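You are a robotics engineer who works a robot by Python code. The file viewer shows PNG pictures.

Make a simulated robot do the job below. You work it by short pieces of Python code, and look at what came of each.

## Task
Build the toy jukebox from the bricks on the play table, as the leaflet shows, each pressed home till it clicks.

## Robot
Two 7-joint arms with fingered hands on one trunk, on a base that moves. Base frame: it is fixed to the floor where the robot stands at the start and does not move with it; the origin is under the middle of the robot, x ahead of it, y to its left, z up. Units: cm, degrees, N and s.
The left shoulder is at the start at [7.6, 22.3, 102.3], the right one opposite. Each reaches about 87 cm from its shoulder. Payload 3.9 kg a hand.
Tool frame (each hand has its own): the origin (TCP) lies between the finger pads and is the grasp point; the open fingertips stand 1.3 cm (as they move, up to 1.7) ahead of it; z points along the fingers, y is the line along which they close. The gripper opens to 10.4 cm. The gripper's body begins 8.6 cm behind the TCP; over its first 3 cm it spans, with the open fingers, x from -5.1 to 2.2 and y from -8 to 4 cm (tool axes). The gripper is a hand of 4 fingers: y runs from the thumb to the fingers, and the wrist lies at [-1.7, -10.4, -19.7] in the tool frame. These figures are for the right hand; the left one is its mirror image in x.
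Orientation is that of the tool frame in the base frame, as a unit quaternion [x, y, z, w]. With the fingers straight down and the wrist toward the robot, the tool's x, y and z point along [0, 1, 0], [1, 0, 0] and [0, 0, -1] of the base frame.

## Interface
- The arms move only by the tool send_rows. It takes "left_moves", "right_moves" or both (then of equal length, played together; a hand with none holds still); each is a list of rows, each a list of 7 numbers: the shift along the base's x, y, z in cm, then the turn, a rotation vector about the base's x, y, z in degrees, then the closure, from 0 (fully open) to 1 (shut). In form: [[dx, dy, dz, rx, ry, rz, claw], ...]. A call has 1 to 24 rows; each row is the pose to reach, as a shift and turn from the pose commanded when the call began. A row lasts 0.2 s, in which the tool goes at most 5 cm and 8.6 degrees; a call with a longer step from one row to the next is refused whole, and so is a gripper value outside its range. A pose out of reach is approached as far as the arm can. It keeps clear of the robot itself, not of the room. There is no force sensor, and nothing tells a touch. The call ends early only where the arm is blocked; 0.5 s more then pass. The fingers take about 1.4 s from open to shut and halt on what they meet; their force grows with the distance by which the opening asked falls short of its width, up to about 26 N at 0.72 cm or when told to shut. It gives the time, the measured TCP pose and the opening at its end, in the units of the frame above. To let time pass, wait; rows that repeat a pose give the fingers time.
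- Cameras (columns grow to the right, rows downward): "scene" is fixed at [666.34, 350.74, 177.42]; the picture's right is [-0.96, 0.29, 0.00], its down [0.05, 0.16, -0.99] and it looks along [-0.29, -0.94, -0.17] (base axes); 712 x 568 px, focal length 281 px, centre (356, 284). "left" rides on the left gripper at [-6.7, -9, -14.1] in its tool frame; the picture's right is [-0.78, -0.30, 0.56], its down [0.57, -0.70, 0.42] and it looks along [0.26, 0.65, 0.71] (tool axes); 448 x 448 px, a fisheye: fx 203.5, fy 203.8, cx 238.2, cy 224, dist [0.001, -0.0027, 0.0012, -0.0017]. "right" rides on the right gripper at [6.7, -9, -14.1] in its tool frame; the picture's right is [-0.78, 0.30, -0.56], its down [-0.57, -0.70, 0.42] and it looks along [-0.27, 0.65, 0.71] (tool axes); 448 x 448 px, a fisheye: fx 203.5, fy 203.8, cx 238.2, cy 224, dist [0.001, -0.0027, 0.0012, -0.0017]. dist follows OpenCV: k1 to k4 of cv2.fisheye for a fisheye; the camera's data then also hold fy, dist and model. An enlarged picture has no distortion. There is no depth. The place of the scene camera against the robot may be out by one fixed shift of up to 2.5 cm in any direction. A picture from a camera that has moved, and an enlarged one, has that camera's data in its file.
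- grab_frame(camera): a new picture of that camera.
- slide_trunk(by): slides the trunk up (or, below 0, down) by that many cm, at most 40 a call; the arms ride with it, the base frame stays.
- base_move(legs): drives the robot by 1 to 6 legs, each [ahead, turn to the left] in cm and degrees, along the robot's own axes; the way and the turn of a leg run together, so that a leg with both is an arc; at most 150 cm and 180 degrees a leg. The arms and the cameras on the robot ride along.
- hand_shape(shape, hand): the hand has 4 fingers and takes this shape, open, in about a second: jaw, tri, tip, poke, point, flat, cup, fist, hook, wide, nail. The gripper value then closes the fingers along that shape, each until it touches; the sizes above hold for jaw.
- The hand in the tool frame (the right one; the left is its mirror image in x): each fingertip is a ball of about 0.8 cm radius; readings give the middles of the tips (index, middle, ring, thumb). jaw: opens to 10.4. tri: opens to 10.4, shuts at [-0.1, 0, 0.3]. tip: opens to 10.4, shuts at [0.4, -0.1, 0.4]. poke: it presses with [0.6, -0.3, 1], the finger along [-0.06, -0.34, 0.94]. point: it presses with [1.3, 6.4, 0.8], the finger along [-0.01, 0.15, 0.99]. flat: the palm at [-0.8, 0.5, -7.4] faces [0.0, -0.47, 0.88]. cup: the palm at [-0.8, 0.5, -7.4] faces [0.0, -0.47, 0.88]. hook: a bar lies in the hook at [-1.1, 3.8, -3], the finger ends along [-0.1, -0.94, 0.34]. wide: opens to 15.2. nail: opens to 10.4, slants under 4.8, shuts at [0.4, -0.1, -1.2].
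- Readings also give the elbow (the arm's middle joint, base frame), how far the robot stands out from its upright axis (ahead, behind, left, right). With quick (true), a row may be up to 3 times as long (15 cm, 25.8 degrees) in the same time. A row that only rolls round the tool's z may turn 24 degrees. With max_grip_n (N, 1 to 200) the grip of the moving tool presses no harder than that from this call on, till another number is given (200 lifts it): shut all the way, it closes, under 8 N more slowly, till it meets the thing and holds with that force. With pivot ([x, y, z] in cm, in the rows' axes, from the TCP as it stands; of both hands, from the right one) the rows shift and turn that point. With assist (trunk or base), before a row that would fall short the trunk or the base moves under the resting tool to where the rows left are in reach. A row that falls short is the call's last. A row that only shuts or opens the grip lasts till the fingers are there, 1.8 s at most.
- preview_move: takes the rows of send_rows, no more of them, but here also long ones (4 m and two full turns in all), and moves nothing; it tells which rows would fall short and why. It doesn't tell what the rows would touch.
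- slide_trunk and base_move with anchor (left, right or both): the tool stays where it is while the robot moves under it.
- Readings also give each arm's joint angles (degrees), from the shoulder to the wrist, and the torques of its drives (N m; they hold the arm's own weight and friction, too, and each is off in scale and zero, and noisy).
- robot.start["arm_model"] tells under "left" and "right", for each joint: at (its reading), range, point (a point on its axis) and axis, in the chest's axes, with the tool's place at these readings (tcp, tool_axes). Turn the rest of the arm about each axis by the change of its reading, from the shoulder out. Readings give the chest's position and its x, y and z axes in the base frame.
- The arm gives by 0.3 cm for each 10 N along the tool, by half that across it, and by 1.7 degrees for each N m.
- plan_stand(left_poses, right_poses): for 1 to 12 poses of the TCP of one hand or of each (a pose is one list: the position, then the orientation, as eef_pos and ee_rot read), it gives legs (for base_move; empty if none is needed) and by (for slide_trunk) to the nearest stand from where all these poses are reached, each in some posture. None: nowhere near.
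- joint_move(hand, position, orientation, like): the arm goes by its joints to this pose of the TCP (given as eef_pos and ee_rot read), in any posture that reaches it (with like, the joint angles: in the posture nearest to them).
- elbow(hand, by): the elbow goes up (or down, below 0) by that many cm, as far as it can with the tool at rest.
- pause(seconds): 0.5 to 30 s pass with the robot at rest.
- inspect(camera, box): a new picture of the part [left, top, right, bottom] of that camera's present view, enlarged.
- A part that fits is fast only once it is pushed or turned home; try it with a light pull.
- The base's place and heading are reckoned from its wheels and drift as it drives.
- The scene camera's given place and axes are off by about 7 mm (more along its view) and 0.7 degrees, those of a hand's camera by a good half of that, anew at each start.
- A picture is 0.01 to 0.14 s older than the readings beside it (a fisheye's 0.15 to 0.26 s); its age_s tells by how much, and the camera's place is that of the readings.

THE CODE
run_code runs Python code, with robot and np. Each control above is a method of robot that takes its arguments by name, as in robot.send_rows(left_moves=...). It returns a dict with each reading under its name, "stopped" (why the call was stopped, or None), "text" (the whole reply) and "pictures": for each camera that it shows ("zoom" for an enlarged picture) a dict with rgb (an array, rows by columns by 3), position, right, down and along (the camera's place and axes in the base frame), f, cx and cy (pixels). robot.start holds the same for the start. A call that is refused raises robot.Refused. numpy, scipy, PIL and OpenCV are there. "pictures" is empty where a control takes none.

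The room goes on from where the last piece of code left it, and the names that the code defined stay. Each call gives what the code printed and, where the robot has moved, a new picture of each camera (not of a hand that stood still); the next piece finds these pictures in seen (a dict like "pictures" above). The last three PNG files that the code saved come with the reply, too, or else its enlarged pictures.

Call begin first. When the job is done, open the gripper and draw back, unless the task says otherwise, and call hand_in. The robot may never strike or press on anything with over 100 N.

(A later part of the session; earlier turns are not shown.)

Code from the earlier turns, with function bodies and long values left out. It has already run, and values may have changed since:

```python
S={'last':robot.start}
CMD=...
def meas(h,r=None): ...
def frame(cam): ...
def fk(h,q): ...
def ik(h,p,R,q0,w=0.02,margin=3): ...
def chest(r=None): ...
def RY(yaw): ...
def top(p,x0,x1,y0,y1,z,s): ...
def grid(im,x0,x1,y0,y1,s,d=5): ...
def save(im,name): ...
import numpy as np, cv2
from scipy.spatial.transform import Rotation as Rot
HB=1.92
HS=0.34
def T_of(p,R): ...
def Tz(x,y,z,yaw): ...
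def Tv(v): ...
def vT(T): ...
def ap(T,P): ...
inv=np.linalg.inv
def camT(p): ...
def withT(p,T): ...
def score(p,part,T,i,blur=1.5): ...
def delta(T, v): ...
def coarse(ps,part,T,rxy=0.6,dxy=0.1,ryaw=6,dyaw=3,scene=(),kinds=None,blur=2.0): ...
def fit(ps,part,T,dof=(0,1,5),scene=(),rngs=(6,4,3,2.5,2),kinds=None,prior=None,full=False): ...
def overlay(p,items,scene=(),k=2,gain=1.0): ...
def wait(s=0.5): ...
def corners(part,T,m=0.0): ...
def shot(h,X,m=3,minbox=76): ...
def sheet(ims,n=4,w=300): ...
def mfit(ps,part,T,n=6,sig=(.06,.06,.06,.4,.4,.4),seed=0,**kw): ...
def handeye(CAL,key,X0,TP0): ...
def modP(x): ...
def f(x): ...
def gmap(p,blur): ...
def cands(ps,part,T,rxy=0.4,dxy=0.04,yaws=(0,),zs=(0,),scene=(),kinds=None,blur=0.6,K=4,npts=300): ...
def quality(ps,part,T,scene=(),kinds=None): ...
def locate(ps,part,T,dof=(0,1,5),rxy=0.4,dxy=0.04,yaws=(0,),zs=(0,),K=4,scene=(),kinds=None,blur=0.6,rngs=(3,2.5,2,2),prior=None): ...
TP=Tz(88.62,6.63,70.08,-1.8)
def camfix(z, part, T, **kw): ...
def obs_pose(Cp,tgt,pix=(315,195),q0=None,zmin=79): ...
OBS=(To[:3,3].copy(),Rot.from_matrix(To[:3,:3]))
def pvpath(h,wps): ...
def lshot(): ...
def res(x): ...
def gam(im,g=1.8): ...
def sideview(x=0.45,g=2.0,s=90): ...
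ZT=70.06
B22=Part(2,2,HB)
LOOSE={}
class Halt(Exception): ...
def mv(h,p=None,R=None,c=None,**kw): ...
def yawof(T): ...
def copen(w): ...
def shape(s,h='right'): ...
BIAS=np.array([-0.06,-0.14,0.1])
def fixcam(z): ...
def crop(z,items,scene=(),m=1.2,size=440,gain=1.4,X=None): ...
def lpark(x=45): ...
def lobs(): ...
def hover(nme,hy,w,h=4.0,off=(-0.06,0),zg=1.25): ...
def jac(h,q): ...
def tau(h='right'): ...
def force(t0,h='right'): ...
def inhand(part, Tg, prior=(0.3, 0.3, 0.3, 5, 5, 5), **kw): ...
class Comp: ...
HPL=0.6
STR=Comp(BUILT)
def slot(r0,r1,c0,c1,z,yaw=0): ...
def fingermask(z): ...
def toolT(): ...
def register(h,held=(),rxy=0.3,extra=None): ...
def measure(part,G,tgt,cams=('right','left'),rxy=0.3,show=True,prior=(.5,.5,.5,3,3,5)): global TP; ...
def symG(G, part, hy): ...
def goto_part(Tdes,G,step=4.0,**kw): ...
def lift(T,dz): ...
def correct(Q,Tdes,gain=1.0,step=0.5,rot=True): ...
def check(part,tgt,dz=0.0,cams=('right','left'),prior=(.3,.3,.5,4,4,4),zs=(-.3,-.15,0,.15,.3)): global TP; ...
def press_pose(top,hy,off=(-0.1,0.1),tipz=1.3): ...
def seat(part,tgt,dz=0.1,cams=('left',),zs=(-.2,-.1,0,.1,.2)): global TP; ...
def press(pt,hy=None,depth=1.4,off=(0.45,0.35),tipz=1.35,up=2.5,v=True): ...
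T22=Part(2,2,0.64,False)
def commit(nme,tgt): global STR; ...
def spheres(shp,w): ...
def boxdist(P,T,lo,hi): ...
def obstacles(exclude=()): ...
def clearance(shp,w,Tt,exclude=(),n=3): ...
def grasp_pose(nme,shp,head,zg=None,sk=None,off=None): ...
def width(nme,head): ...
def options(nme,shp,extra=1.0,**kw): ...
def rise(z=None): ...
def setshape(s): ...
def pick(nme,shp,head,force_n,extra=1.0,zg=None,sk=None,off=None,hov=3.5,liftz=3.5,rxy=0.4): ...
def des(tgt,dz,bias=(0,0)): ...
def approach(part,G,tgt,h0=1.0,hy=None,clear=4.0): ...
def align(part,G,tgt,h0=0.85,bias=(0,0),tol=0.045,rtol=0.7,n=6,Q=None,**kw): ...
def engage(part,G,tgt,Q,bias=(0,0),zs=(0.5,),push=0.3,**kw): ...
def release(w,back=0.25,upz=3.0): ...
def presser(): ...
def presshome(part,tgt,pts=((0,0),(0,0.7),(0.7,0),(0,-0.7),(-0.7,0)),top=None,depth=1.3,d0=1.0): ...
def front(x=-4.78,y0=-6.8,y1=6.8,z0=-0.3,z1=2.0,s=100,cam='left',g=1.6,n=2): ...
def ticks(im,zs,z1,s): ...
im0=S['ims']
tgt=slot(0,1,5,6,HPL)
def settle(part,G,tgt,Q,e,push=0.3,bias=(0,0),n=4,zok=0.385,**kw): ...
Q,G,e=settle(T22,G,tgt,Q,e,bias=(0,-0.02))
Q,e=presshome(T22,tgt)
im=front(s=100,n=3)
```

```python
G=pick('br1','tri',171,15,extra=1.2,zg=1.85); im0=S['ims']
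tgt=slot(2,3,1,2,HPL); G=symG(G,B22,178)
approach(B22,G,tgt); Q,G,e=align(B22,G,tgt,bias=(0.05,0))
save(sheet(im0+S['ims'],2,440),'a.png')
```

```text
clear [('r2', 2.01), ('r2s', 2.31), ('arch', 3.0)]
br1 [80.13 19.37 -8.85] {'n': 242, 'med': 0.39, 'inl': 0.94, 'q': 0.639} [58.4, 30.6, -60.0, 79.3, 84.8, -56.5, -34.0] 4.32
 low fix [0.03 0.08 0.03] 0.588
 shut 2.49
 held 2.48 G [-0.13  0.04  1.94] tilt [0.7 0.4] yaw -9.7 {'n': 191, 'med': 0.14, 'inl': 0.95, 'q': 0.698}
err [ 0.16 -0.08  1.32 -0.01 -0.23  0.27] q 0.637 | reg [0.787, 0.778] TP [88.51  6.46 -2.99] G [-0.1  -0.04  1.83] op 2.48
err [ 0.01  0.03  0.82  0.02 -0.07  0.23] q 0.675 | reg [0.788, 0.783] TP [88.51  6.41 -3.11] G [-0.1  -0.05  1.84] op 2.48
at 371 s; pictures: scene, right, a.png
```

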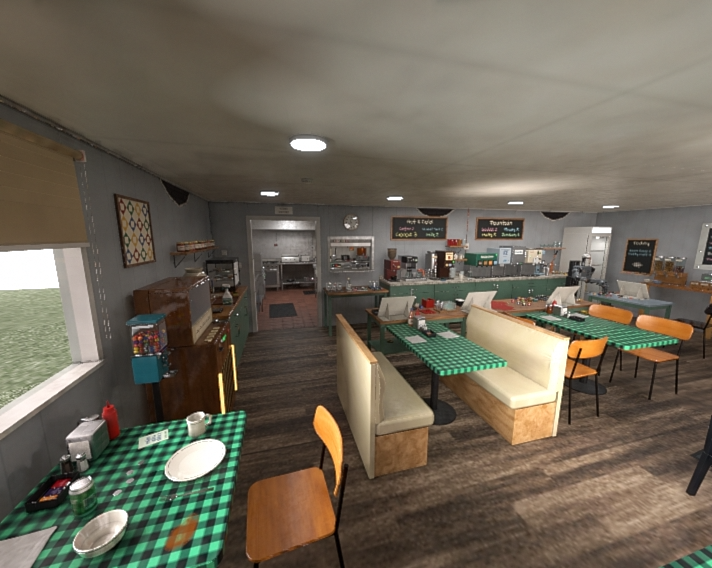

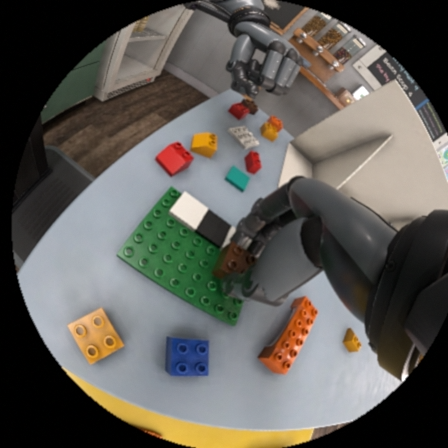

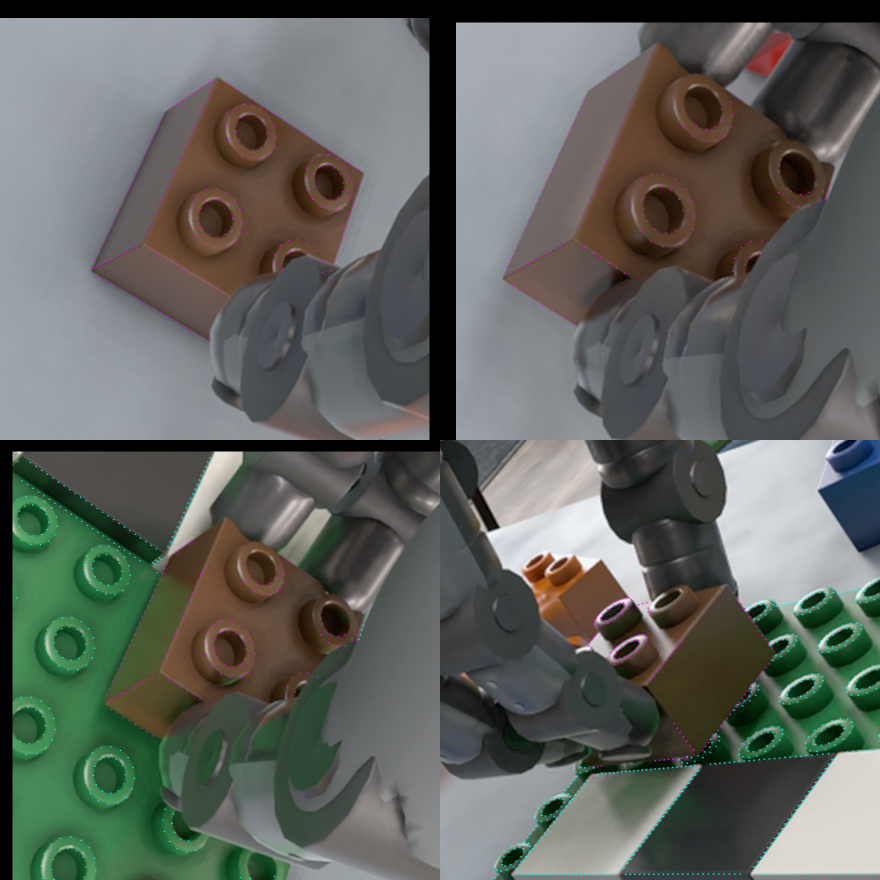

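```python
Q,G,e=engage(B22,G,tgt,Q,bias=(0.04,0)); Q,G,e=settle(B22,G,tgt,Q,e,bias=(0.02,0))
def shove(part,G,tgt,steps=(0.4,0.3,0.3,0.3),**kw):
    t0=tau()
    for d in steps:
        mv('right',CMD['right']['p']+[0,0,-d],step=0.2); wait(); defl=S['last']['right_eef_pos']-CMD['right']['p']-BIAS
        S['defl']=np.array(defl); Q,G,e=measure(part,G,tgt,**kw); print('   F',force(t0).round(1),'defl',defl.round(2))
        if e[2]<0.05 or defl[2]>1.4: break
    save(sheet(S['ims'],2,440),'a.png'); return Q,G,e
def toolT():
    Tc=T_of(CMD['right']['p']+BIAS,CMD['right']['R']); return Tc
def toolE():
    Tc=toolT(); Tr=T_of(*meas('right'))
    return Tr if np.abs(Tr[:3,3]-Tc[:3,3]).max()>0.3 else Tc
import inspect as _i
src_measure='''
def measure(part,G,tgt,cams=('right','left'),rxy=0.3,show=True,prior=(.5,.5,.5,3,3,5)):
    global TP
    Tg=toolE()@G; zs=[]; Qs={}; S['wide']={}
    for h in cams:
        zw,Q,info=register(h,[(part,Tg)],rxy); z=fingermask(fixcam(shot(h,corners(part,Tg,0.6),minbox=60)))
        Qs[h]=(Q,info); zs.append((z,zw))
    Qr=Qs[cams[0]][0]; v=vT(Qr); TP=Tz(v[0],v[1],ZT,yawof(Qr)); out=[]
    for h,(z,zw) in zip(cams,zs):
        K=TP@inv(Qs[h][0]); z.update(withT(z,K@camT(z))); zw.update(withT(zw,K@camT(zw))); z['tool']=K@z['tool']; out.append(z); S['wide'][h]=zw
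    if cams[0]=='right': Tg=out[0]['tool']@G
    Q,info=locate(out,part,Tg,dof=range(6),rxy=0.2,dxy=0.05,zs=(-.1,0,.1,.2),K=3,scene=[(STR,TP)],prior=prior,rngs=(4,3,2,2))
    E=inv(TP@tgt)@Q; e=vT(E)
    Gn=inv(out[0]['tool'])@Q if cams[0]=='right' else G
    print('err',e.round(2),'q',info['q'],'| reg',[(Qs[h][1]['q']) for h in cams],'TP',vT(TP)[[0,1,5]].round(2),'G',Gn[:3,3].round(2),'op',S['last']['right_opening'])
    S['ims']=[crop(z,[(part,Q),(STR,TP)],m=1.6) for z in out]; S['zs']=out; S['q']=info['q']
    return Q,Gn,e
'''
exec(src_measure)
assert e[2]<0.39
mv('right',c=1.0,max_grip_n=24)
Q,G,e=shove(B22,G,tgt)
```

```text
err [-0.01 -0.    0.55  0.1   0.15  0.25] q 0.682 | reg [0.78, 0.795] TP [88.55  6.46 -3.09] G [-0.1  -0.04  1.84] op 2.48
err [-0.03  0.02  0.34  0.17 -0.05  0.16] q 0.649 | reg [0.78, 0.786] TP [88.57  6.43 -3.07] G [-0.1  -0.06  1.8 ] op 2.47
F [-0.9 -0.3 -4.1] defl [-0.09 -0.1   0.32]
err [-0.03  0.02  0.32  0.03 -0.16  0.13] q 0.635 | reg [0.784, 0.792] TP [88.45  6.32 -2.85] G [-0.09 -0.06  1.76] op 2.37
   F [ 0.4 -0.8 -4.9] defl [-0.12 -0.04  0.63]
err [-0.02  0.01  0.07 -0.52 -0.21 -0.26] q 0.601 | reg [0.783, 0.798] TP [88.48  6.28 -2.93] G [-0.07 -0.08  1.74] op 2.38
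   F [-0.2 -0.3 -7. ] defl [-0.14 -0.12  0.68]
err [-0.01  0.01  0.03  0.3   0.01 -0.16] q 0.626 | reg [0.78, 0.791] TP [88.48  6.3  -2.96] G [-0.08 -0.1   1.72] op 2.41
   F [ -0.7   0.1 -11.6] defl [-0.13 -0.11  1.  ]
at 378 s; pictures: scene, right, a.png
```

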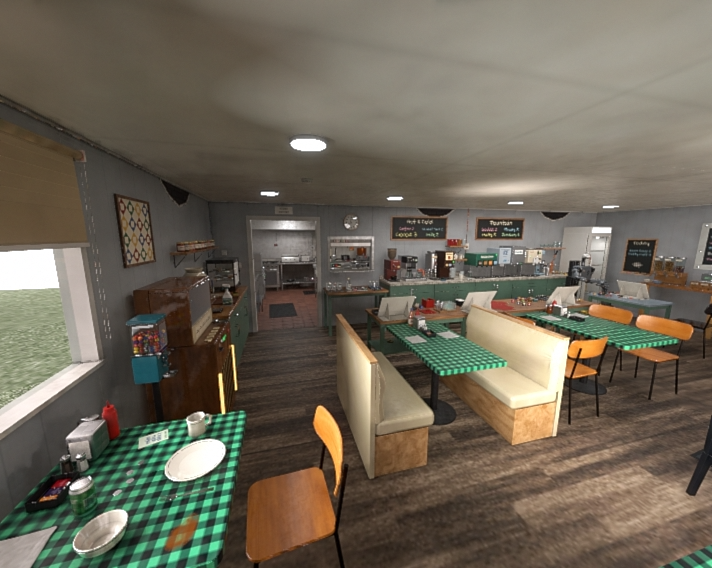

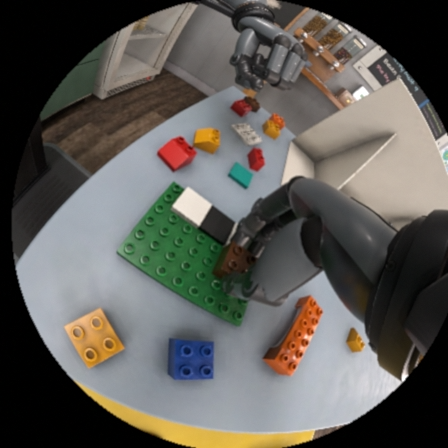

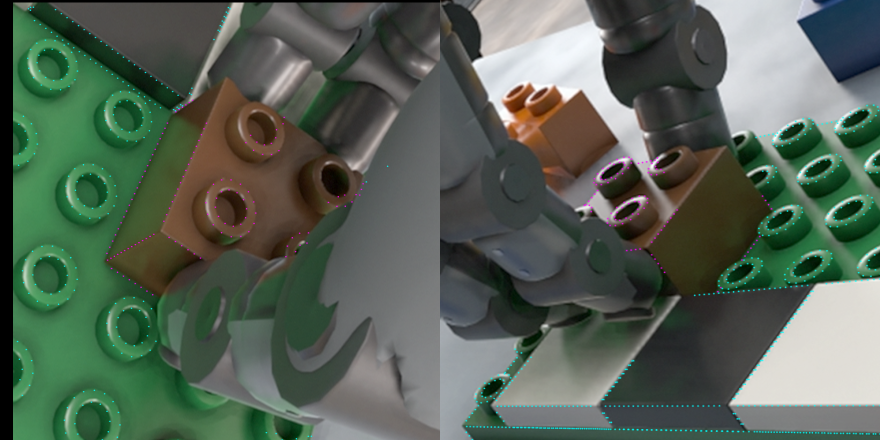

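```python
def release(w,upz=3.0):
    defl=(S['last']['right_eef_pos']-CMD['right']['p']-BIAS)[2]
    mv('right',CMD['right']['p']+[0,0,max(0,defl-0.08)],step=0.4); mv('right',c=copen(w),max_grip_n=200); mv('right',CMD['right']['p']+[0,0,upz],step=0.8)
release(4.2,upz=3.2); presser(); Q,e=check(B22,tgt,0.03,zs=(-.1,0,.1))
press(ap(TP@tgt,[0,0,HB+HS]),depth=1.4,off=(0.1,0.2),up=3.5); wait(); Q,e=check(B22,tgt,0.03,zs=(-.1,0,.1))
save(sheet(S['ims'],2,440),'a.png')
```

```text
check [-0.02  0.01  0.03  0.18  0.21  0.14] q 0.682 | reg [0.792, 0.798] TP [88.54  6.39 -3.07]
  press defl [-0.32 -0.11  1.24] F [ -0.1   1.8 -19.4]
check [-0.01  0.01  0.03  0.21  0.03  0.06] q 0.706 | reg [0.791, 0.794] TP [88.42  6.48 -2.98]
at 390 s; pictures: scene, right, a.png
```

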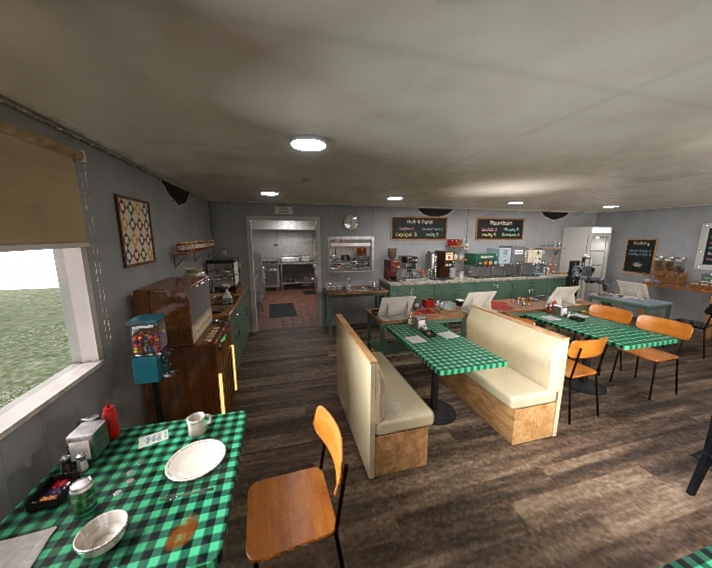

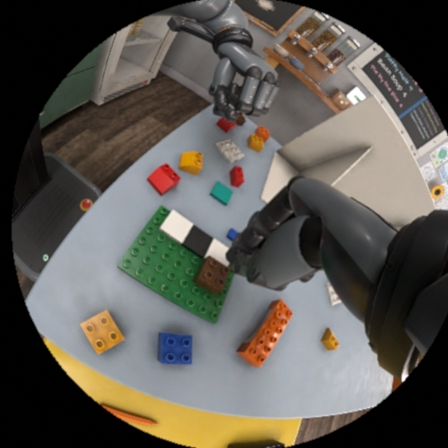

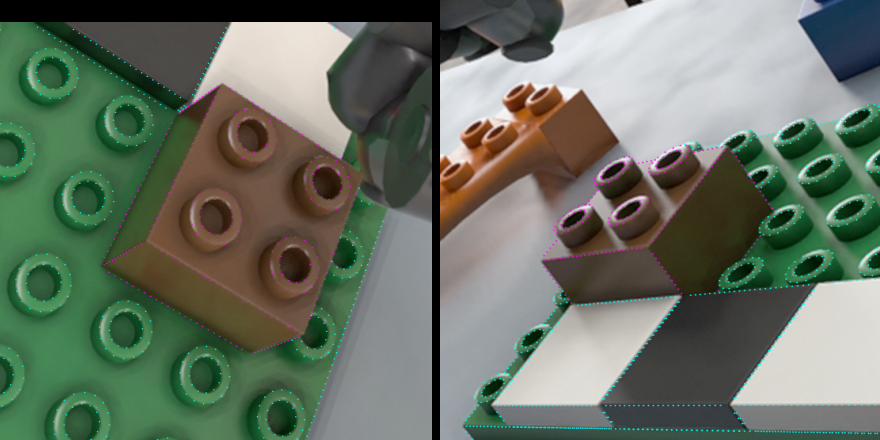

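```python
commit('br1',tgt); HPL=0.62
def approach(part,G,tgt,h0=1.0,side=(0,0),clear=4.0):
    zc=max(CMD['right']['p'][2],(des(tgt,clear)@inv(G))[2,3]-BIAS[2],77)
    rise(zc); Tt=des(tgt,clear,side)@inv(G)
    mv('right',np.r_[Tt[:2,3]-BIAS[:2],zc],Rot.from_matrix(Tt[:3,:3]),step=3,astep=6)
    if np.linalg.norm(CMD['left']['p']-OBS[0])>0.5: lobs()
    if np.any(side):
        goto_part(des(tgt,2.7,side),G,step=1.2); wait(); Q,G,e=measure(part,G,tgt)
        correct(Q,des(tgt,2.7,side)); Q=des(tgt,2.7,side); correct(Q,des(tgt,h0+.2,side),step=0.6)
    else: goto_part(des(tgt,h0+0.3),G,step=1.2); wait()
    return G
def put(part,G,tgt,bias=(0,0),side=(0,0),h0=0.85,**kw):
    G=approach(part,G,tgt,side=side); Q,G,e=align(part,G,tgt,h0=h0,bias=bias,**kw)
    b=np.array(bias)*0.8
    Q,G,e=engage(part,G,tgt,Q,bias=b,**kw); Q,G,e=settle(part,G,tgt,Q,e,bias=b/2,**kw)
    return Q,G,e
G=pick('y1','tri',147,10,extra=1.2,zg=1.9,off=(-0.28,0)); im0=S['ims']
tgt=slot(2,3,3,4,HPL); G=symG(G,B22,178)
Q,G,e=put(B22,G,tgt,bias=(0.05,-0.05),side=(0.05,-0.3))
save(sheet(im0+S['ims'],2,440),'a.png')
```

```text
clear [('blue', 1.79), ('blues', 2.07), ('B0', 2.66)]
y1 [ 99.72   1.63 -32.65] {'n': 240, 'med': 0.32, 'inl': 0.88, 'q': 0.68} [23.7, 82.3, -52.5, 135.5, 62.0, -37.1, 3.0] 4.37
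 low fix [ 0.04  0.13 -0.03] 0.635
 shut 2.74
 held 2.74 G [-0.35  0.04  1.88] tilt [ 0.3 -0.9] yaw -34.2 {'n': 177, 'med': 0.12, 'inl': 0.96, 'q': 0.733}
err [-0.03 -0.47  2.71  0.08  0.51 -1.24] q 0.615 | reg [0.775, 0.794] TP [88.49  6.47 -2.94] G [-0.28 -0.04  1.8 ] op 2.58
err [-0.03 -0.22  1.17 -1.56  0.59  1.25] q 0.684 | reg [0.778, 0.798] TP [88.56  6.4  -2.96] G [-0.28 -0.01  1.79] op 2.73
err [ 0.02 -0.04  0.96  0.09  0.04  0.12] q 0.674 | reg [0.759, 0.803] TP [88.58  6.41 -2.9 ] G [-0.28 -0.03  1.78] op 2.73
err [ 0.04 -0.02  0.49  0.05  0.04 -0.04] q 0.717 | reg [0.753, 0.789] TP [88.56  6.35 -2.96] G [-0.29 -0.02  1.79] op 2.73
err [-0.02  0.01  0.32  0.48 -0.06 -0.16] q 0.689 | reg [0.759, 0.796] TP [88.6   6.35 -3.13] G [-0.26 -0.01  1.72] op 2.75
F [-1.2  1.9 -5.9] defl [-0.14 -0.01  0.42]
at 410 s; pictures: scene, right, a.png
```

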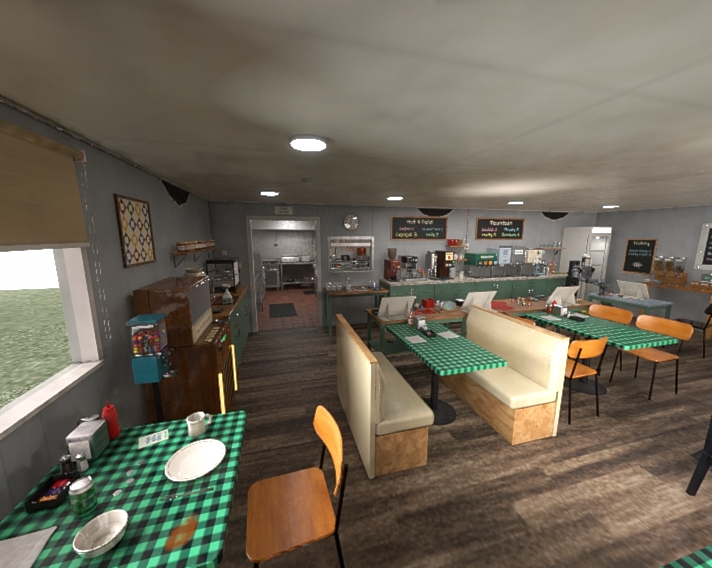

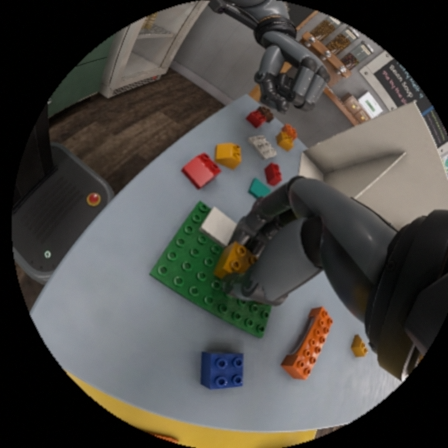

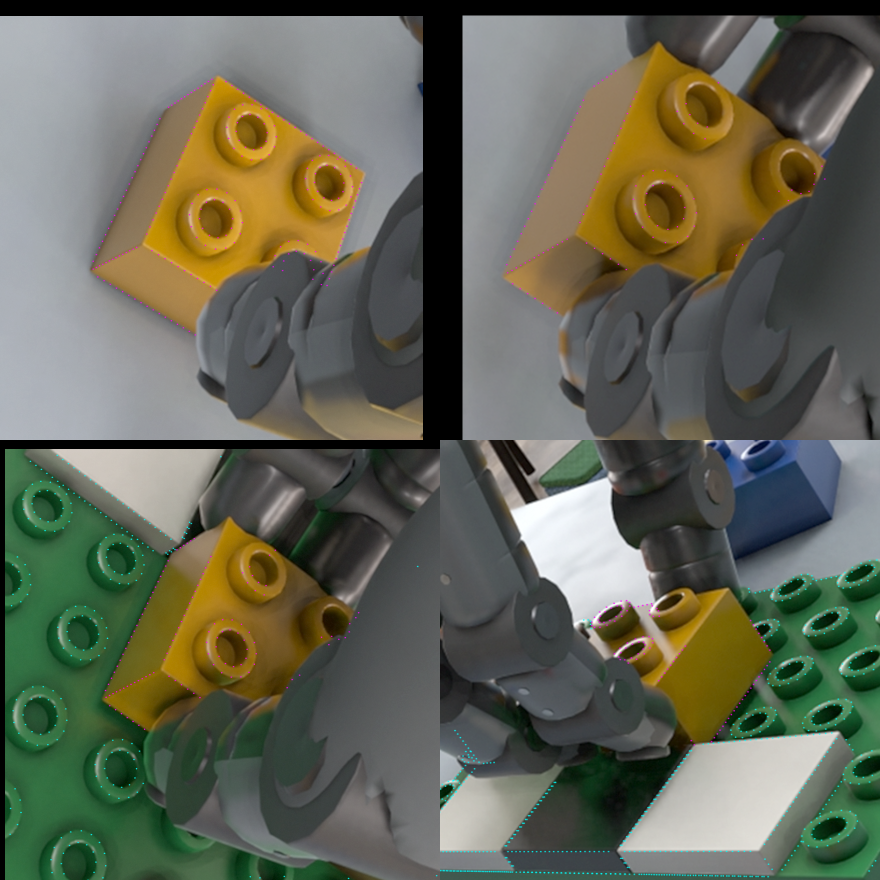

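```python
def finish(nme,part,G,tgt,e,w=4.2,pts=((0,0),),off=(0.1,0.2),grip=24,depth=1.4):
    assert e[2]<0.39 and np.abs(e[:2]).max()<0.06
    mv('right',c=1.0,max_grip_n=grip)
    Q,G,e=shove(part,G,tgt)
    release(w,upz=3.2); presser(); Q,e=check(part,tgt,0.03,zs=(-.1,0,.1,.2))
    assert np.abs(e[:2]).max()<0.08 and e[2]<0.4
    for k,(x,y) in enumerate(pts): press(ap(TP,tgt[:3,3]+[x,y,part.h+HS]),depth=depth,off=off,up=3.5 if k==len(pts)-1 else 1.0)
    wait(); Q,e=check(part,tgt,0.03,zs=(-.1,0,.1)); save(sheet(S['ims'],2,440),'a.png')
    if e[2]<0.05 and np.abs(e[3:]).max()<0.6: commit(nme,tgt); print(nme,'committed')
    return Q,e
Q,e=finish('y1',B22,G,tgt,e)
for n in('br2','y2','o2','red'): options(n,'tri')
options('p1','nail')
```

```text
err [-0.02  0.02  0.21  1.87 -0.8  -0.12] q 0.749 | reg [0.745, 0.79] TP [88.55  6.38 -3.22] G [-0.31 -0.01  1.67] op 2.52
   F [-1.5  1.5 -5.7] defl [-0.14 -0.13  0.47]
err [-0.02  0.02  0.06  1.71 -0.92 -0.14] q 0.744 | reg [0.745, 0.796] TP [88.55  6.27 -3.12] G [-0.31 -0.02  1.69] op 2.52
   F [-1.4  1.7 -6.5] defl [-0.19 -0.13  0.74]
err [-0.02  0.02  0.05  1.87 -0.59 -0.16] q 0.754 | reg [0.749, 0.79] TP [88.57  6.31 -3.15] G [-0.31 -0.03  1.67] op 2.56
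   F [ -0.8   1.8 -11.5] defl [-0.19 -0.14  1.01]
check [-0.03  0.01  0.05  1.82 -0.18 -0.01] q 0.758 | reg [0.757, 0.774] TP [88.62  6.44 -3.11]
  press defl [-0.06 -0.02  1.12] F [ -5.4   1.8 -18.2]
check [-0.02  0.   -0.01  0.09  0.3  -0.03] q 0.791 | reg [0.775, 0.785] TP [88.43  6.4  -3.3 ]
y1 committed
br2 head -45 w 3.2 [('red', 0.39), ('reds', 0.53), ('o2', 2.5)] [  87.  -20.  -85.   46.  104.  -94. -145.] 10.8
br2 head 45 w 3.2 [('red', 0.79), ('reds', 1.23), ('y2', 1.5)] [ 86. -20. -97.  62.  63. -91. 147.] 6.3
br2 head 135 w 3.2 [('red', 1.2), ('reds', 1.38), ('o2', 1.87)] [ 51. -11. -77.  71.  18. -61.  50.] 0.0
br2 head 225 w 3.2 [('leaf', 1.79), ('red', 1.8), ('y2', 1.95)] [ 80. -20. -75.  34. 111. -65. -79.] 2.0
y2 head 19 w 3.2 [('o2', 0.66), ('o2s', 0.93), ('p1', 2.61)] [ 86. -20. -95.  49.  75. -94. 157.] 7.1
y2 head 109 w 3.2 [('leaf', 0.28), ('leafbase', 1.81), ('red', 2.28)] [ 56. -10. -78.  65.  16. -69.  74.] 0.0
y2 head 199 w 3.2 [('leaf', -3.41), ('o2', 0.15), ('o2s', 0.25)] [ 71. -14. -62.  37.  90. -60. -59.] 0.0
y2 head 289 w 3.2 [('leaf', -1.85), ('leafrib', 0.36), ('red', 1.83)] [  84.  -20.  -77.   31.  104.  -93. -135.] 9.6
o2 head 14 w 3.2 [('y2', 0.12), ('y2s', 0.21), ('leaf', 2.18)] [ 89. -20. -94.  50.  78. -90. 162.] 12.4
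o2 head 104 w 3.2 [('br2', 1.63), ('br2s', 1.77), ('leaf', 2.06)] [  83.  -20. -102.   49.   49.  -56.   93.] 1.3
o2 head 194 w 3.2 [('leaf', -0.85), ('y2', 0.49), ('y2s', 0.74)] [ 79. -20. -75.  30. 104. -49. -54.] 2.9
o2 head 284 w 3.2 [('leafrib', 0.2), ('br2', 1.34), ('br2s', 1.63)] [  86.  -20.  -78.   34.  107.  -86. -129.] 13.6
red head 0 w 3.2 [('br2', 0.13), ('br2s', 0.28), ('p1', 1.48)] [  75.  -20.  -82.   52.   67. -108.  169.] 7.1
red head 90 w 3.2 [('p1', 1.5), ('p1s', 1.87), ('y2', 1.94)] [ 50. -11. -83.  75.   9. -90.  96.] 0.0
red head 180 w 3.2 [('br2', -0.47), ('br2s', -0.38), ('p1', 2.4)] [ 56.   6. -75.  84.  58. -52.  -6.] 0.0
red head 270 w 3.2 [('y2', 2.38), ('p1', 2.47), ('y2s', 2.49)] [  81.  -20.  -77.   34.  109.  -89. -115.] 3.5
p1 head -23 w 4.8 [('leaf', -2.5), ('y2', -0.04), ('y2s', 0.31)] [  81.  -20.  -88.   39.   93. -103. -163.] 4.2
p1 head 67 w 4.8 [('red', 1.02), ('reds', 1.26), ('r1', 1.28)] [  52.  -11.  -81.   68.   16. -102.  120.] 0.0
p1 head 157 w 4.8 [('y2', 0.1), ('y2s', 0.25), ('s1', 1.83)] [ 40.  10. -69.  90.  26. -57.  25.] 0.0
p1 head 247 w 4.8 [('leaf', -0.33), ('red', 1.38), ('r1', 1.52)] [ 69. -13. -61.  34.  93. -83. -96.] 0.0
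at 426 s; pictures: scene, right, a.png
```

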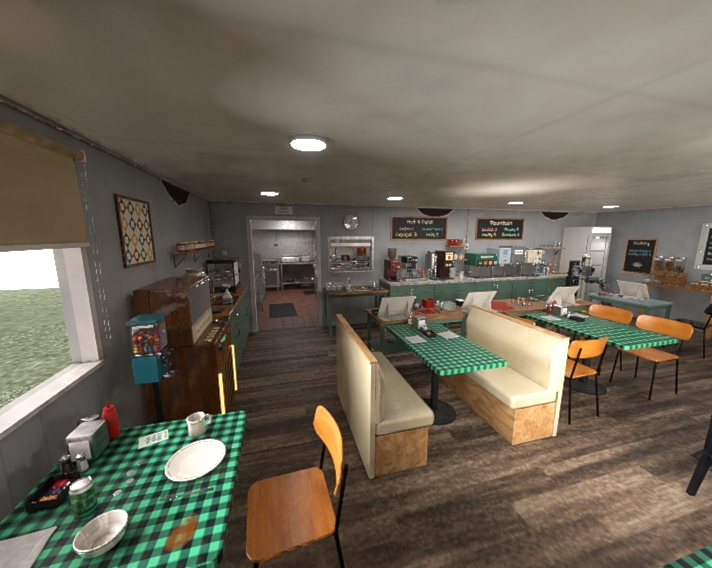

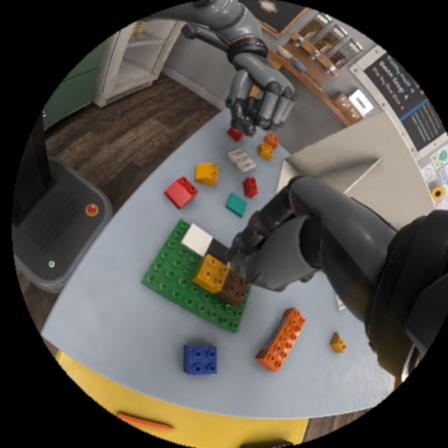

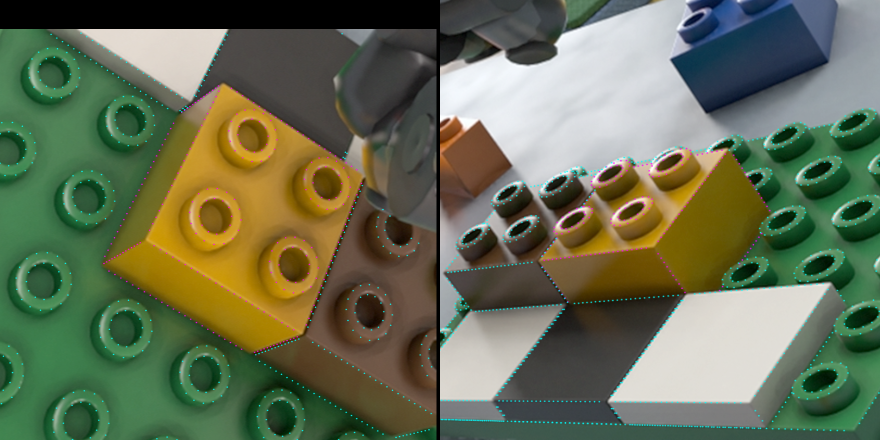

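```python
def survey(names,cam,rxy=0.8,yaws=(-12,-8,-4,0,4,8,12)):
    ims=[]
    for nme in names:
        part,T=LOOSE[nme]; z=fixcam(shot(cam,corners(part,T,0.8),minbox=50))
        if cam=='right': fingermask(z)
        T,info=locate([z],part,T,rxy=rxy,dxy=0.08,yaws=yaws,blur=1.5,K=4,rngs=(5,3,2,2)); LOOSE[nme][1]=T
        print(nme,vT(T)[[0,1,5]].round(2),info); ims.append(crop(z,[(part,T)],size=330))
    save(sheet(ims,4,330),'a.png')
rise()
mv('left',[42,2,80],OBS[1]); wait(); survey(['br2','red','y2','o2'],'left')
mv('left',[28,2,80],OBS[1]); print(S['last']['left_joint angles'],S['last']['left_elbow'])
pvpath('right',[([70,0,79],RY(150)),([51.5,1,79],RY(135)),([51.5,1,72],RY(135))])
```

```text
br2 [51.23  1.42 44.44] {'n': 282, 'med': 0.33, 'inl': 0.82, 'q': 0.686}
red [ 57.18   0.44 -10.61] {'n': 276, 'med': 0.37, 'inl': 0.85, 'q': 0.673}
y2 [56.22  8.36 19.01] {'n': 276, 'med': 0.34, 'inl': 0.89, 'q': 0.714}
o2 [49.54  8.97 15.  ] {'n': 276, 'med': 0.36, 'inl': 0.82, 'q': 0.669}
[-21.4, 52.8, 34.9, 85.5, 120.8, -70.9, -76.4] [35.95, -40.1, 94.91]
['every row is in reach']
at 431 s; pictures: scene, right, left, a.png
```

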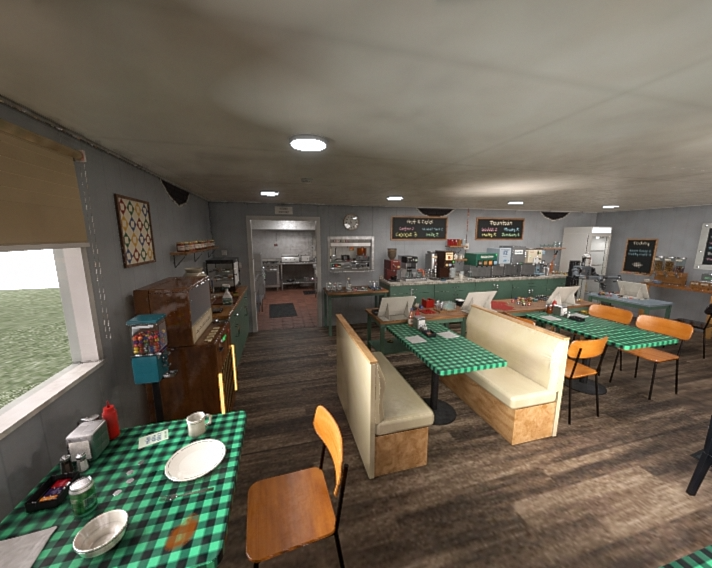

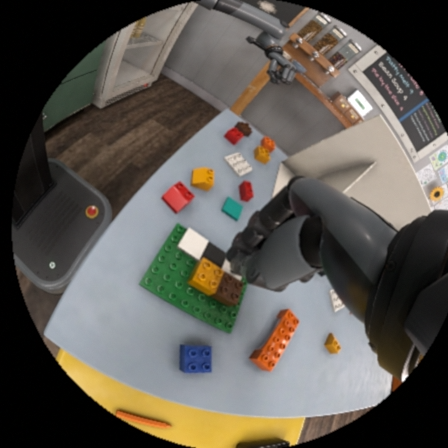

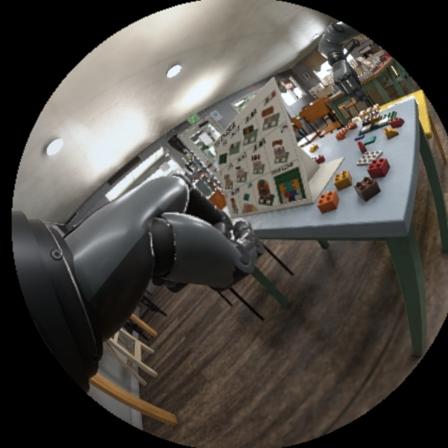

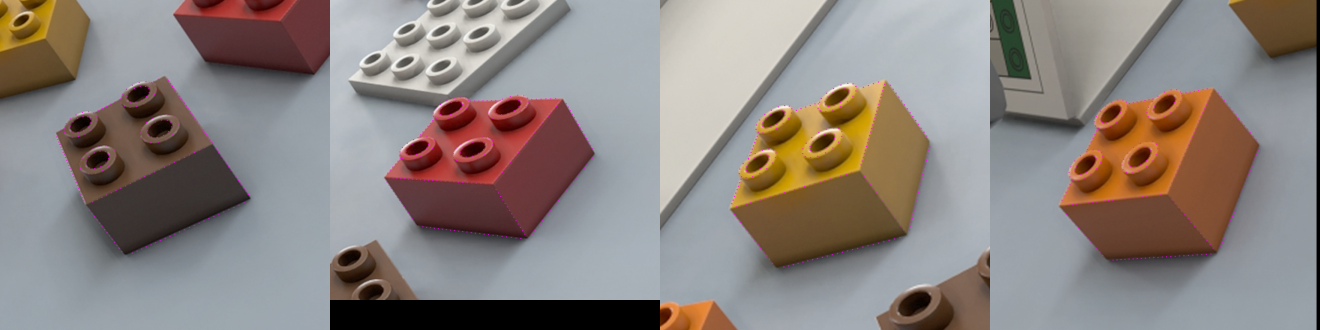

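```python
def lelbow():
    if S['last']['left_joint angles'][1]>22: S['last']=robot.elbow(hand='left',by=-12)
def lobs():
    lelbow()
    if CMD['left']['p'][0]<48: mv('left',[48,2,80],OBS[1]); lelbow()
    mv('left',OBS[0],OBS[1]); lelbow()
mv('right',[70,0,79],RY(150))
G=pick('br2','tri',135,10,extra=1.2,zg=1.9,off=(-0.28,0)); im0=S['ims']
rise(78); mv('right',[70,0,78],RY(150),step=3)
tgt=slot(2,3,5,6,HPL); G=symG(G,B22,178)
Q,G,e=put(B22,G,tgt,bias=(0.05,-0.05),side=(0.05,-0.3))
save(sheet(im0+S['ims'],2,440),'a.png'); print(S['last']['left_joint angles'])
```

```text
clear [('red', 1.16), ('reds', 1.46), ('o2', 1.67)]
br2 [51.02  1.55 44.08] {'n': 245, 'med': 0.34, 'inl': 0.86, 'q': 0.625} [68.8, -5.6, -86.2, 77.1, 32.2, -59.6, 64.2] 4.34
 low fix [ 0.04 -0.    0.01] 0.646
 shut 2.64
 held 2.64 G [-0.4   0.02  1.86] tilt [-0.   0.3] yaw 43.4 {'n': 166, 'med': 0.15, 'inl': 0.96, 'q': 0.662}
err [ 0.1  -0.45  2.75  0.55 -0.56 -0.94] q 0.67 | reg [0.761, 0.792] TP [88.37  6.39 -3.23] G [-0.35 -0.04  1.78] op 2.65
err [ 0.02 -0.22  1.27  1.06  0.12  0.28] q 0.729 | reg [0.749, 0.772] TP [88.43  6.44 -3.32] G [-0.4  -0.07  1.78] op 2.69
err [ 0.1  -0.09  0.84 -0.07  0.14  0.35] q 0.688 | reg [0.753, 0.765] TP [88.38  6.42 -3.42] G [-0.4  -0.06  1.77] op 2.69
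err [-0.01 -0.05  0.83 -0.05 -0.05 -0.1 ] q 0.713 | reg [0.747, 0.756] TP [88.48  6.35 -3.37] G [-0.4  -0.07  1.77] op 2.69
err [ 0.   -0.04  0.83 -0.06 -0.04 -0.14] q 0.72 | reg [0.749, 0.751] TP [88.5   6.34 -3.33] G [-0.4  -0.07  1.76] op 2.69
err [ 0.09 -0.06  0.82 -0.03  0.09 -0.14] q 0.713 | reg [0.748, 0.759] TP [88.43  6.43 -3.23] G [-0.4  -0.06  1.77] op 2.69
err [ 0.04 -0.    0.47  0.09  0.26  0.27] q 0.647 | reg [0.743, 0.745] TP [88.44  6.38 -3.23] G [-0.41 -0.04  1.76] op 2.69
err [-0.02 -0.03  0.29 -0.04 -0.14  0.13] q 0.613 | reg [0.736, 0.76] TP [88.46  6.35 -2.96] G [-0.38 -0.07  1.7 ] op 2.75
F [-0.8  0.3 -4.4] defl [-0.06 -0.15  0.24]
[-30.0, 12.4, -16.8, 140.5, 34.8, -46.0, -31.8]
at 462 s; pictures: scene, right, left, a.png
```

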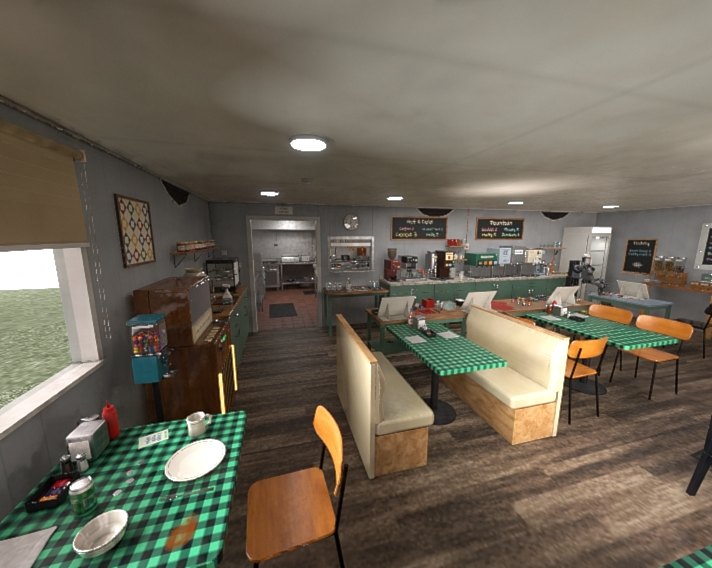

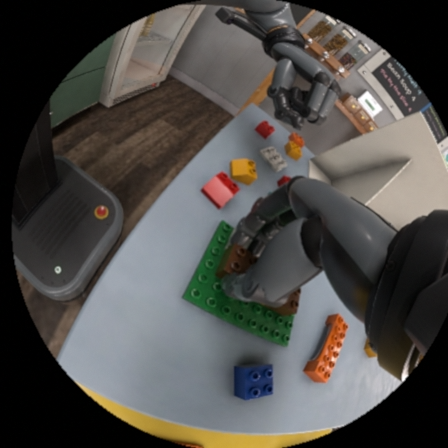

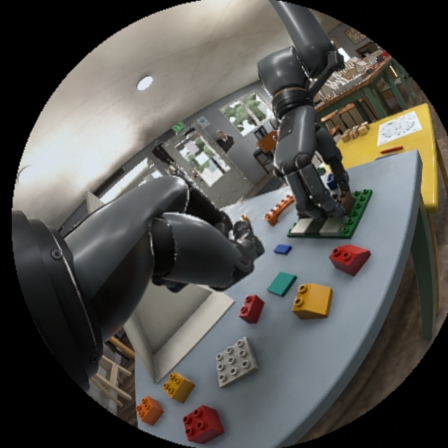

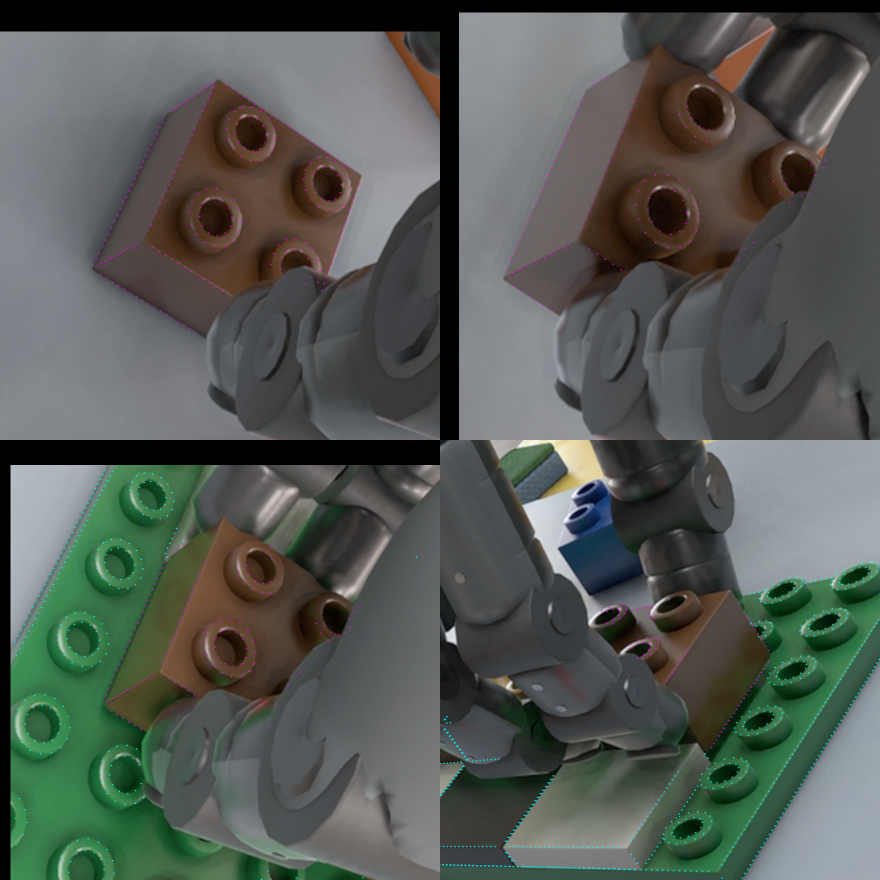

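```python
Q,e=finish('br2',B22,G,tgt,e)
im=front(x=-1.58,z0=0.3,z1=3.3,s=100,n=3); save(ticks(im,[.62,2.54],3.3,100),'b.png')
rise(); lelbow(); mv('left',[28,2,80],OBS[1])
for n,hd in(('o2',105),('y2',109)):
    Tt,hy,_=grasp_pose(n,'tri',hd,zg=1.9,off=(-0.28,0)); print(clearance('tri',4.2,Tt,[n]))
    pvpath('right',[([70,0,79],RY(150)),([52,0,78],RY(hy)),(Tt[:3,3]+[0,0,5],RY(hy)),(Tt[:3,3],RY(hy))])
```

```text
err [-0.04 -0.04  0.27 -0.22 -0.11  0.48] q 0.589 | reg [0.745, 0.776] TP [88.25  6.35 -3.02] G [-0.4  -0.05  1.64] op 2.61
   F [-0.6 -0.6 -4.1] defl [-0.15 -0.16  0.61]
err [-0.02  0.02 -0.    0.27 -0.42 -0.04] q 0.678 | reg [0.74, 0.76] TP [88.5   6.38 -3.  ] G [-0.43 -0.09  1.64] op 2.62
   F [-2.6  1.8 -8.8] defl [-0.18 -0.15  0.53]
check [-0.04  0.   -0.    0.15  0.28  0.01] q 0.634 | reg [0.747, 0.76] TP [88.49  6.15 -3.18]
  press defl [ 0.01 -0.14  1.12] F [ -5.1   0.3 -23.3]
check [-0.02  0.01 -0.    0.22  0.39  0.06] q 0.694 | reg [0.77, 0.772] TP [88.33  6.42 -3.36]
br2 committed
[('leaf', 2.08), ('leafbase', 2.41), ('y2s', 3.56)]
["right hand would fall short: row 3, 4 (row 3: the arm would meet the robot's body; short by 4.6 cm and 0.0 degrees; no clear posture reaches the last pose from here; it does with the base 10.0 cm ahead and 0.0 to the left and the trunk moved by -15.0; it does with the tool turned by [-8.0, 29.0, 0.0] degrees about the base axes; with assist the robot looks for a place from which the rows are in reach)"]
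[('leaf', 0.08), ('leafbase', 1.81), ('red', 2.08)]
['every row is in reach']
at 481 s; pictures: scene, right, left, a.png, b.png
```

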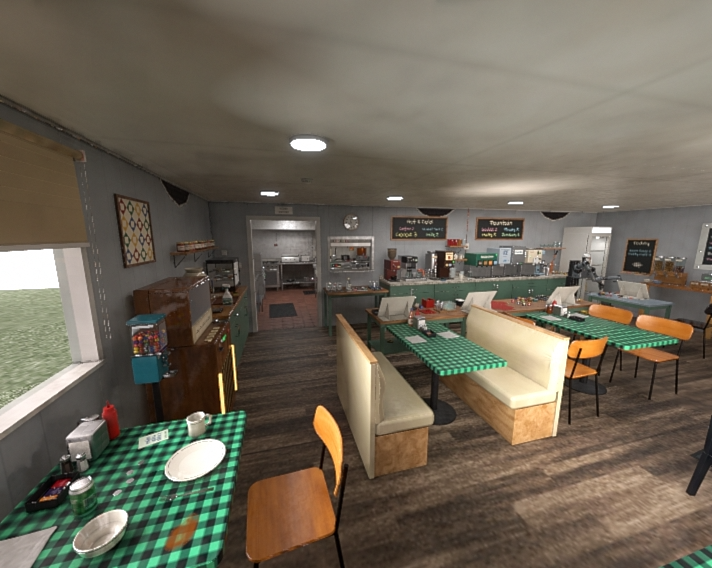

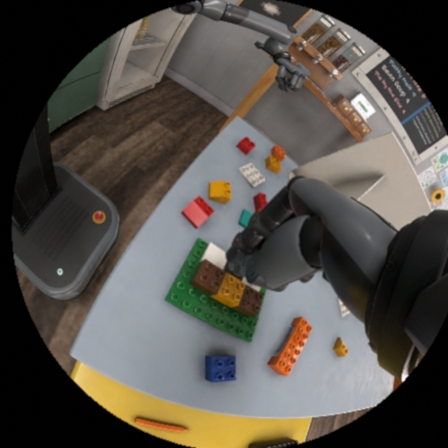

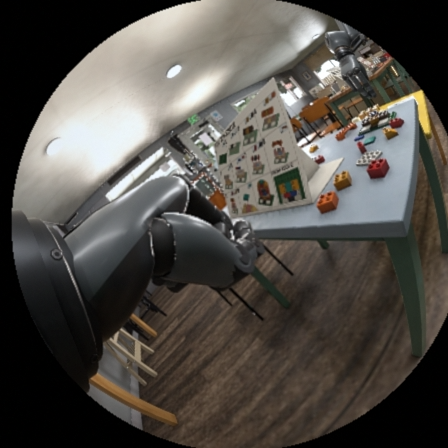

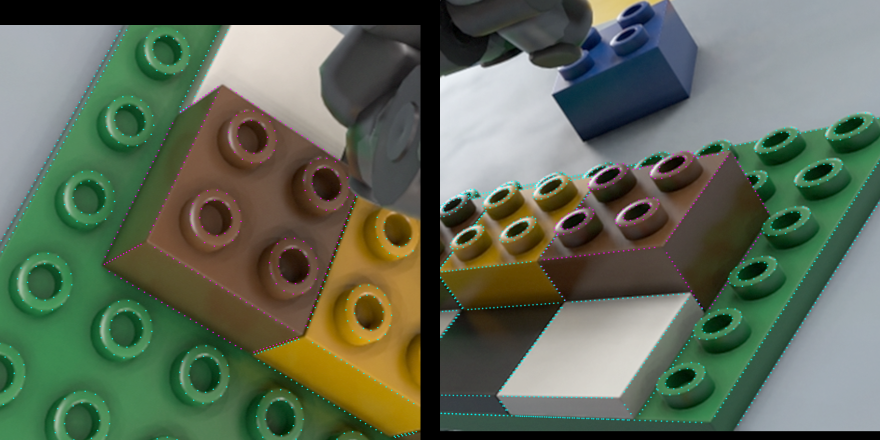

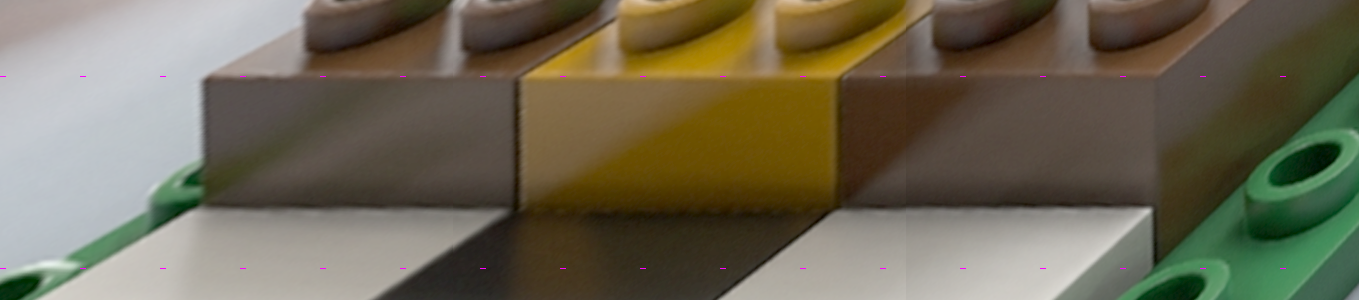

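```python
c,A=chest(); print(c,S['last']['robot x, y, heading'])
def reach2(p,hy,dy,cz):
    cc=c+[0,dy,0]; cc[2]=cz
    q,e=ik('right',A.T@(np.array(p)-cc),Rot.from_matrix(A.T)*RY(hy),np.array([50,15,-65,70,30,-60,40.]))
    return q.round(),round(e,1),(cc+A@fk('right',q)[2][3]).round()
for n,shp,hd in(('o1','tri',102),('rt','nail',83),('rt','nail',173),('p2','nail',120),('o2','tri',105),('y2','tri',109),('k','tri',85),('k','tri',175),('r2','tip',98),('r2','tri',188),('s2','tri',62)):
    Tt,hy,_=grasp_pose(n,shp,hd); print(n,hd,clearance(shp,width(n,hd)+1,Tt,[n]),reach2(Tt[:3,3],hy,9,100))
mv('right',[96,2,82],RY(130)); wait()
pr=frame('right'); pr['h']='right'; pr['raw']=camT(pr); fixcam(pr)
a=grid(top(pr,60,130,-40,15,0,10),60,130,-40,15,10); b=grid(top(pr,60,130,-40,15,18,10),60,130,-40,15,10); save(np.hstack([a,b]),'a.png')
pl=frame('left'); pl['h']='left'; pl['raw']=camT(pl); fixcam(pl)
save(gam(grid(top(pl,35,125,-40,25,0,10),35,125,-40,25,10),1.4),'b.png')
```

```text
[ 82.13 -41.62 110.72] [81.88, -41.47, 88.9]
o1 102 [('p2', 1.57), ('p2s', 1.72), ('rt', 3.95)] (array([ 77.,   3., -60.,  31.,  48., -52.,  34.]), np.float64(0.0), array([97.,  3., 94.]))
rt 83 [('o1s', 0.37), ('o1', 0.66), ('leafbase', 0.82)] (array([ 81.,  -9., -78.,  21.,  48., -62.,  75.]), np.float64(0.0), array([91.,  1., 94.]))
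rt 173 [('leafbase', -0.43), ('p2', 0.74), ('p2s', 0.84)] (array([ 81.,   1., -53.,  21.,  91., -56., -51.]), np.float64(3.2), array([96.,  3., 96.]))
p2 120 [('o1', 0.83), ('o1s', 1.14), ('rt', 1.62)] (array([ 58.,  20., -55.,  73.,  35., -62.,  39.]), np.float64(0.0), array([108.,   1.,  87.]))
o2 105 [('leaf', 1.81), ('leafbase', 2.13), ('y2s', 3.2)] (array([ 64., -20., -74.,  70.,  19., -88.,  81.]), np.float64(0.0), array([88., -4., 87.]))
y2 109 [('leaf', 0.1), ('leafbase', 1.6), ('red', 2.07)] (array([ 51.,  -9., -72.,  90.,  10., -93.,  72.]), np.float64(0.0), array([95., -5., 82.]))
k 85 [('r2', -0.14), ('leafrib', -0.11), ('r2s', 0.11)] (array([ 54.,  10., -57.,  82.,  16., -87.,  71.]), np.float64(0.0), array([104.,  -1.,  84.]))
k 175 [('leafbase', 0.04), ('r2', 2.46), ('r2s', 2.8)] (array([ 59.,  15., -43.,  71.,  73., -73., -37.]), np.float64(0.0), array([106.,   2.,  88.]))
r2 98 [('k', -0.39), ('ks', -0.33), ('leafbase', 0.92)] (array([ 48.,  11., -58.,  93.,  12., -93.,  72.]), np.float64(0.0), array([105.,  -2.,  82.]))
r2 188 [('leafrib', -0.21), ('leafbase', 0.02), ('k', 2.56)] (array([ 56.,  16., -43.,  79.,  76., -78., -43.]), np.float64(0.0), array([106.,   1.,  86.]))
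s2 62 [('p2', 5.34), ('p2s', 5.75), ('arch', 8.18)] (array([ 52.,  20., -49.,  78.,  16., -90.,  78.]), np.float64(0.0), array([109.,  -0.,  85.]))
at 483 s; pictures: scene, right, a.png, b.png
```

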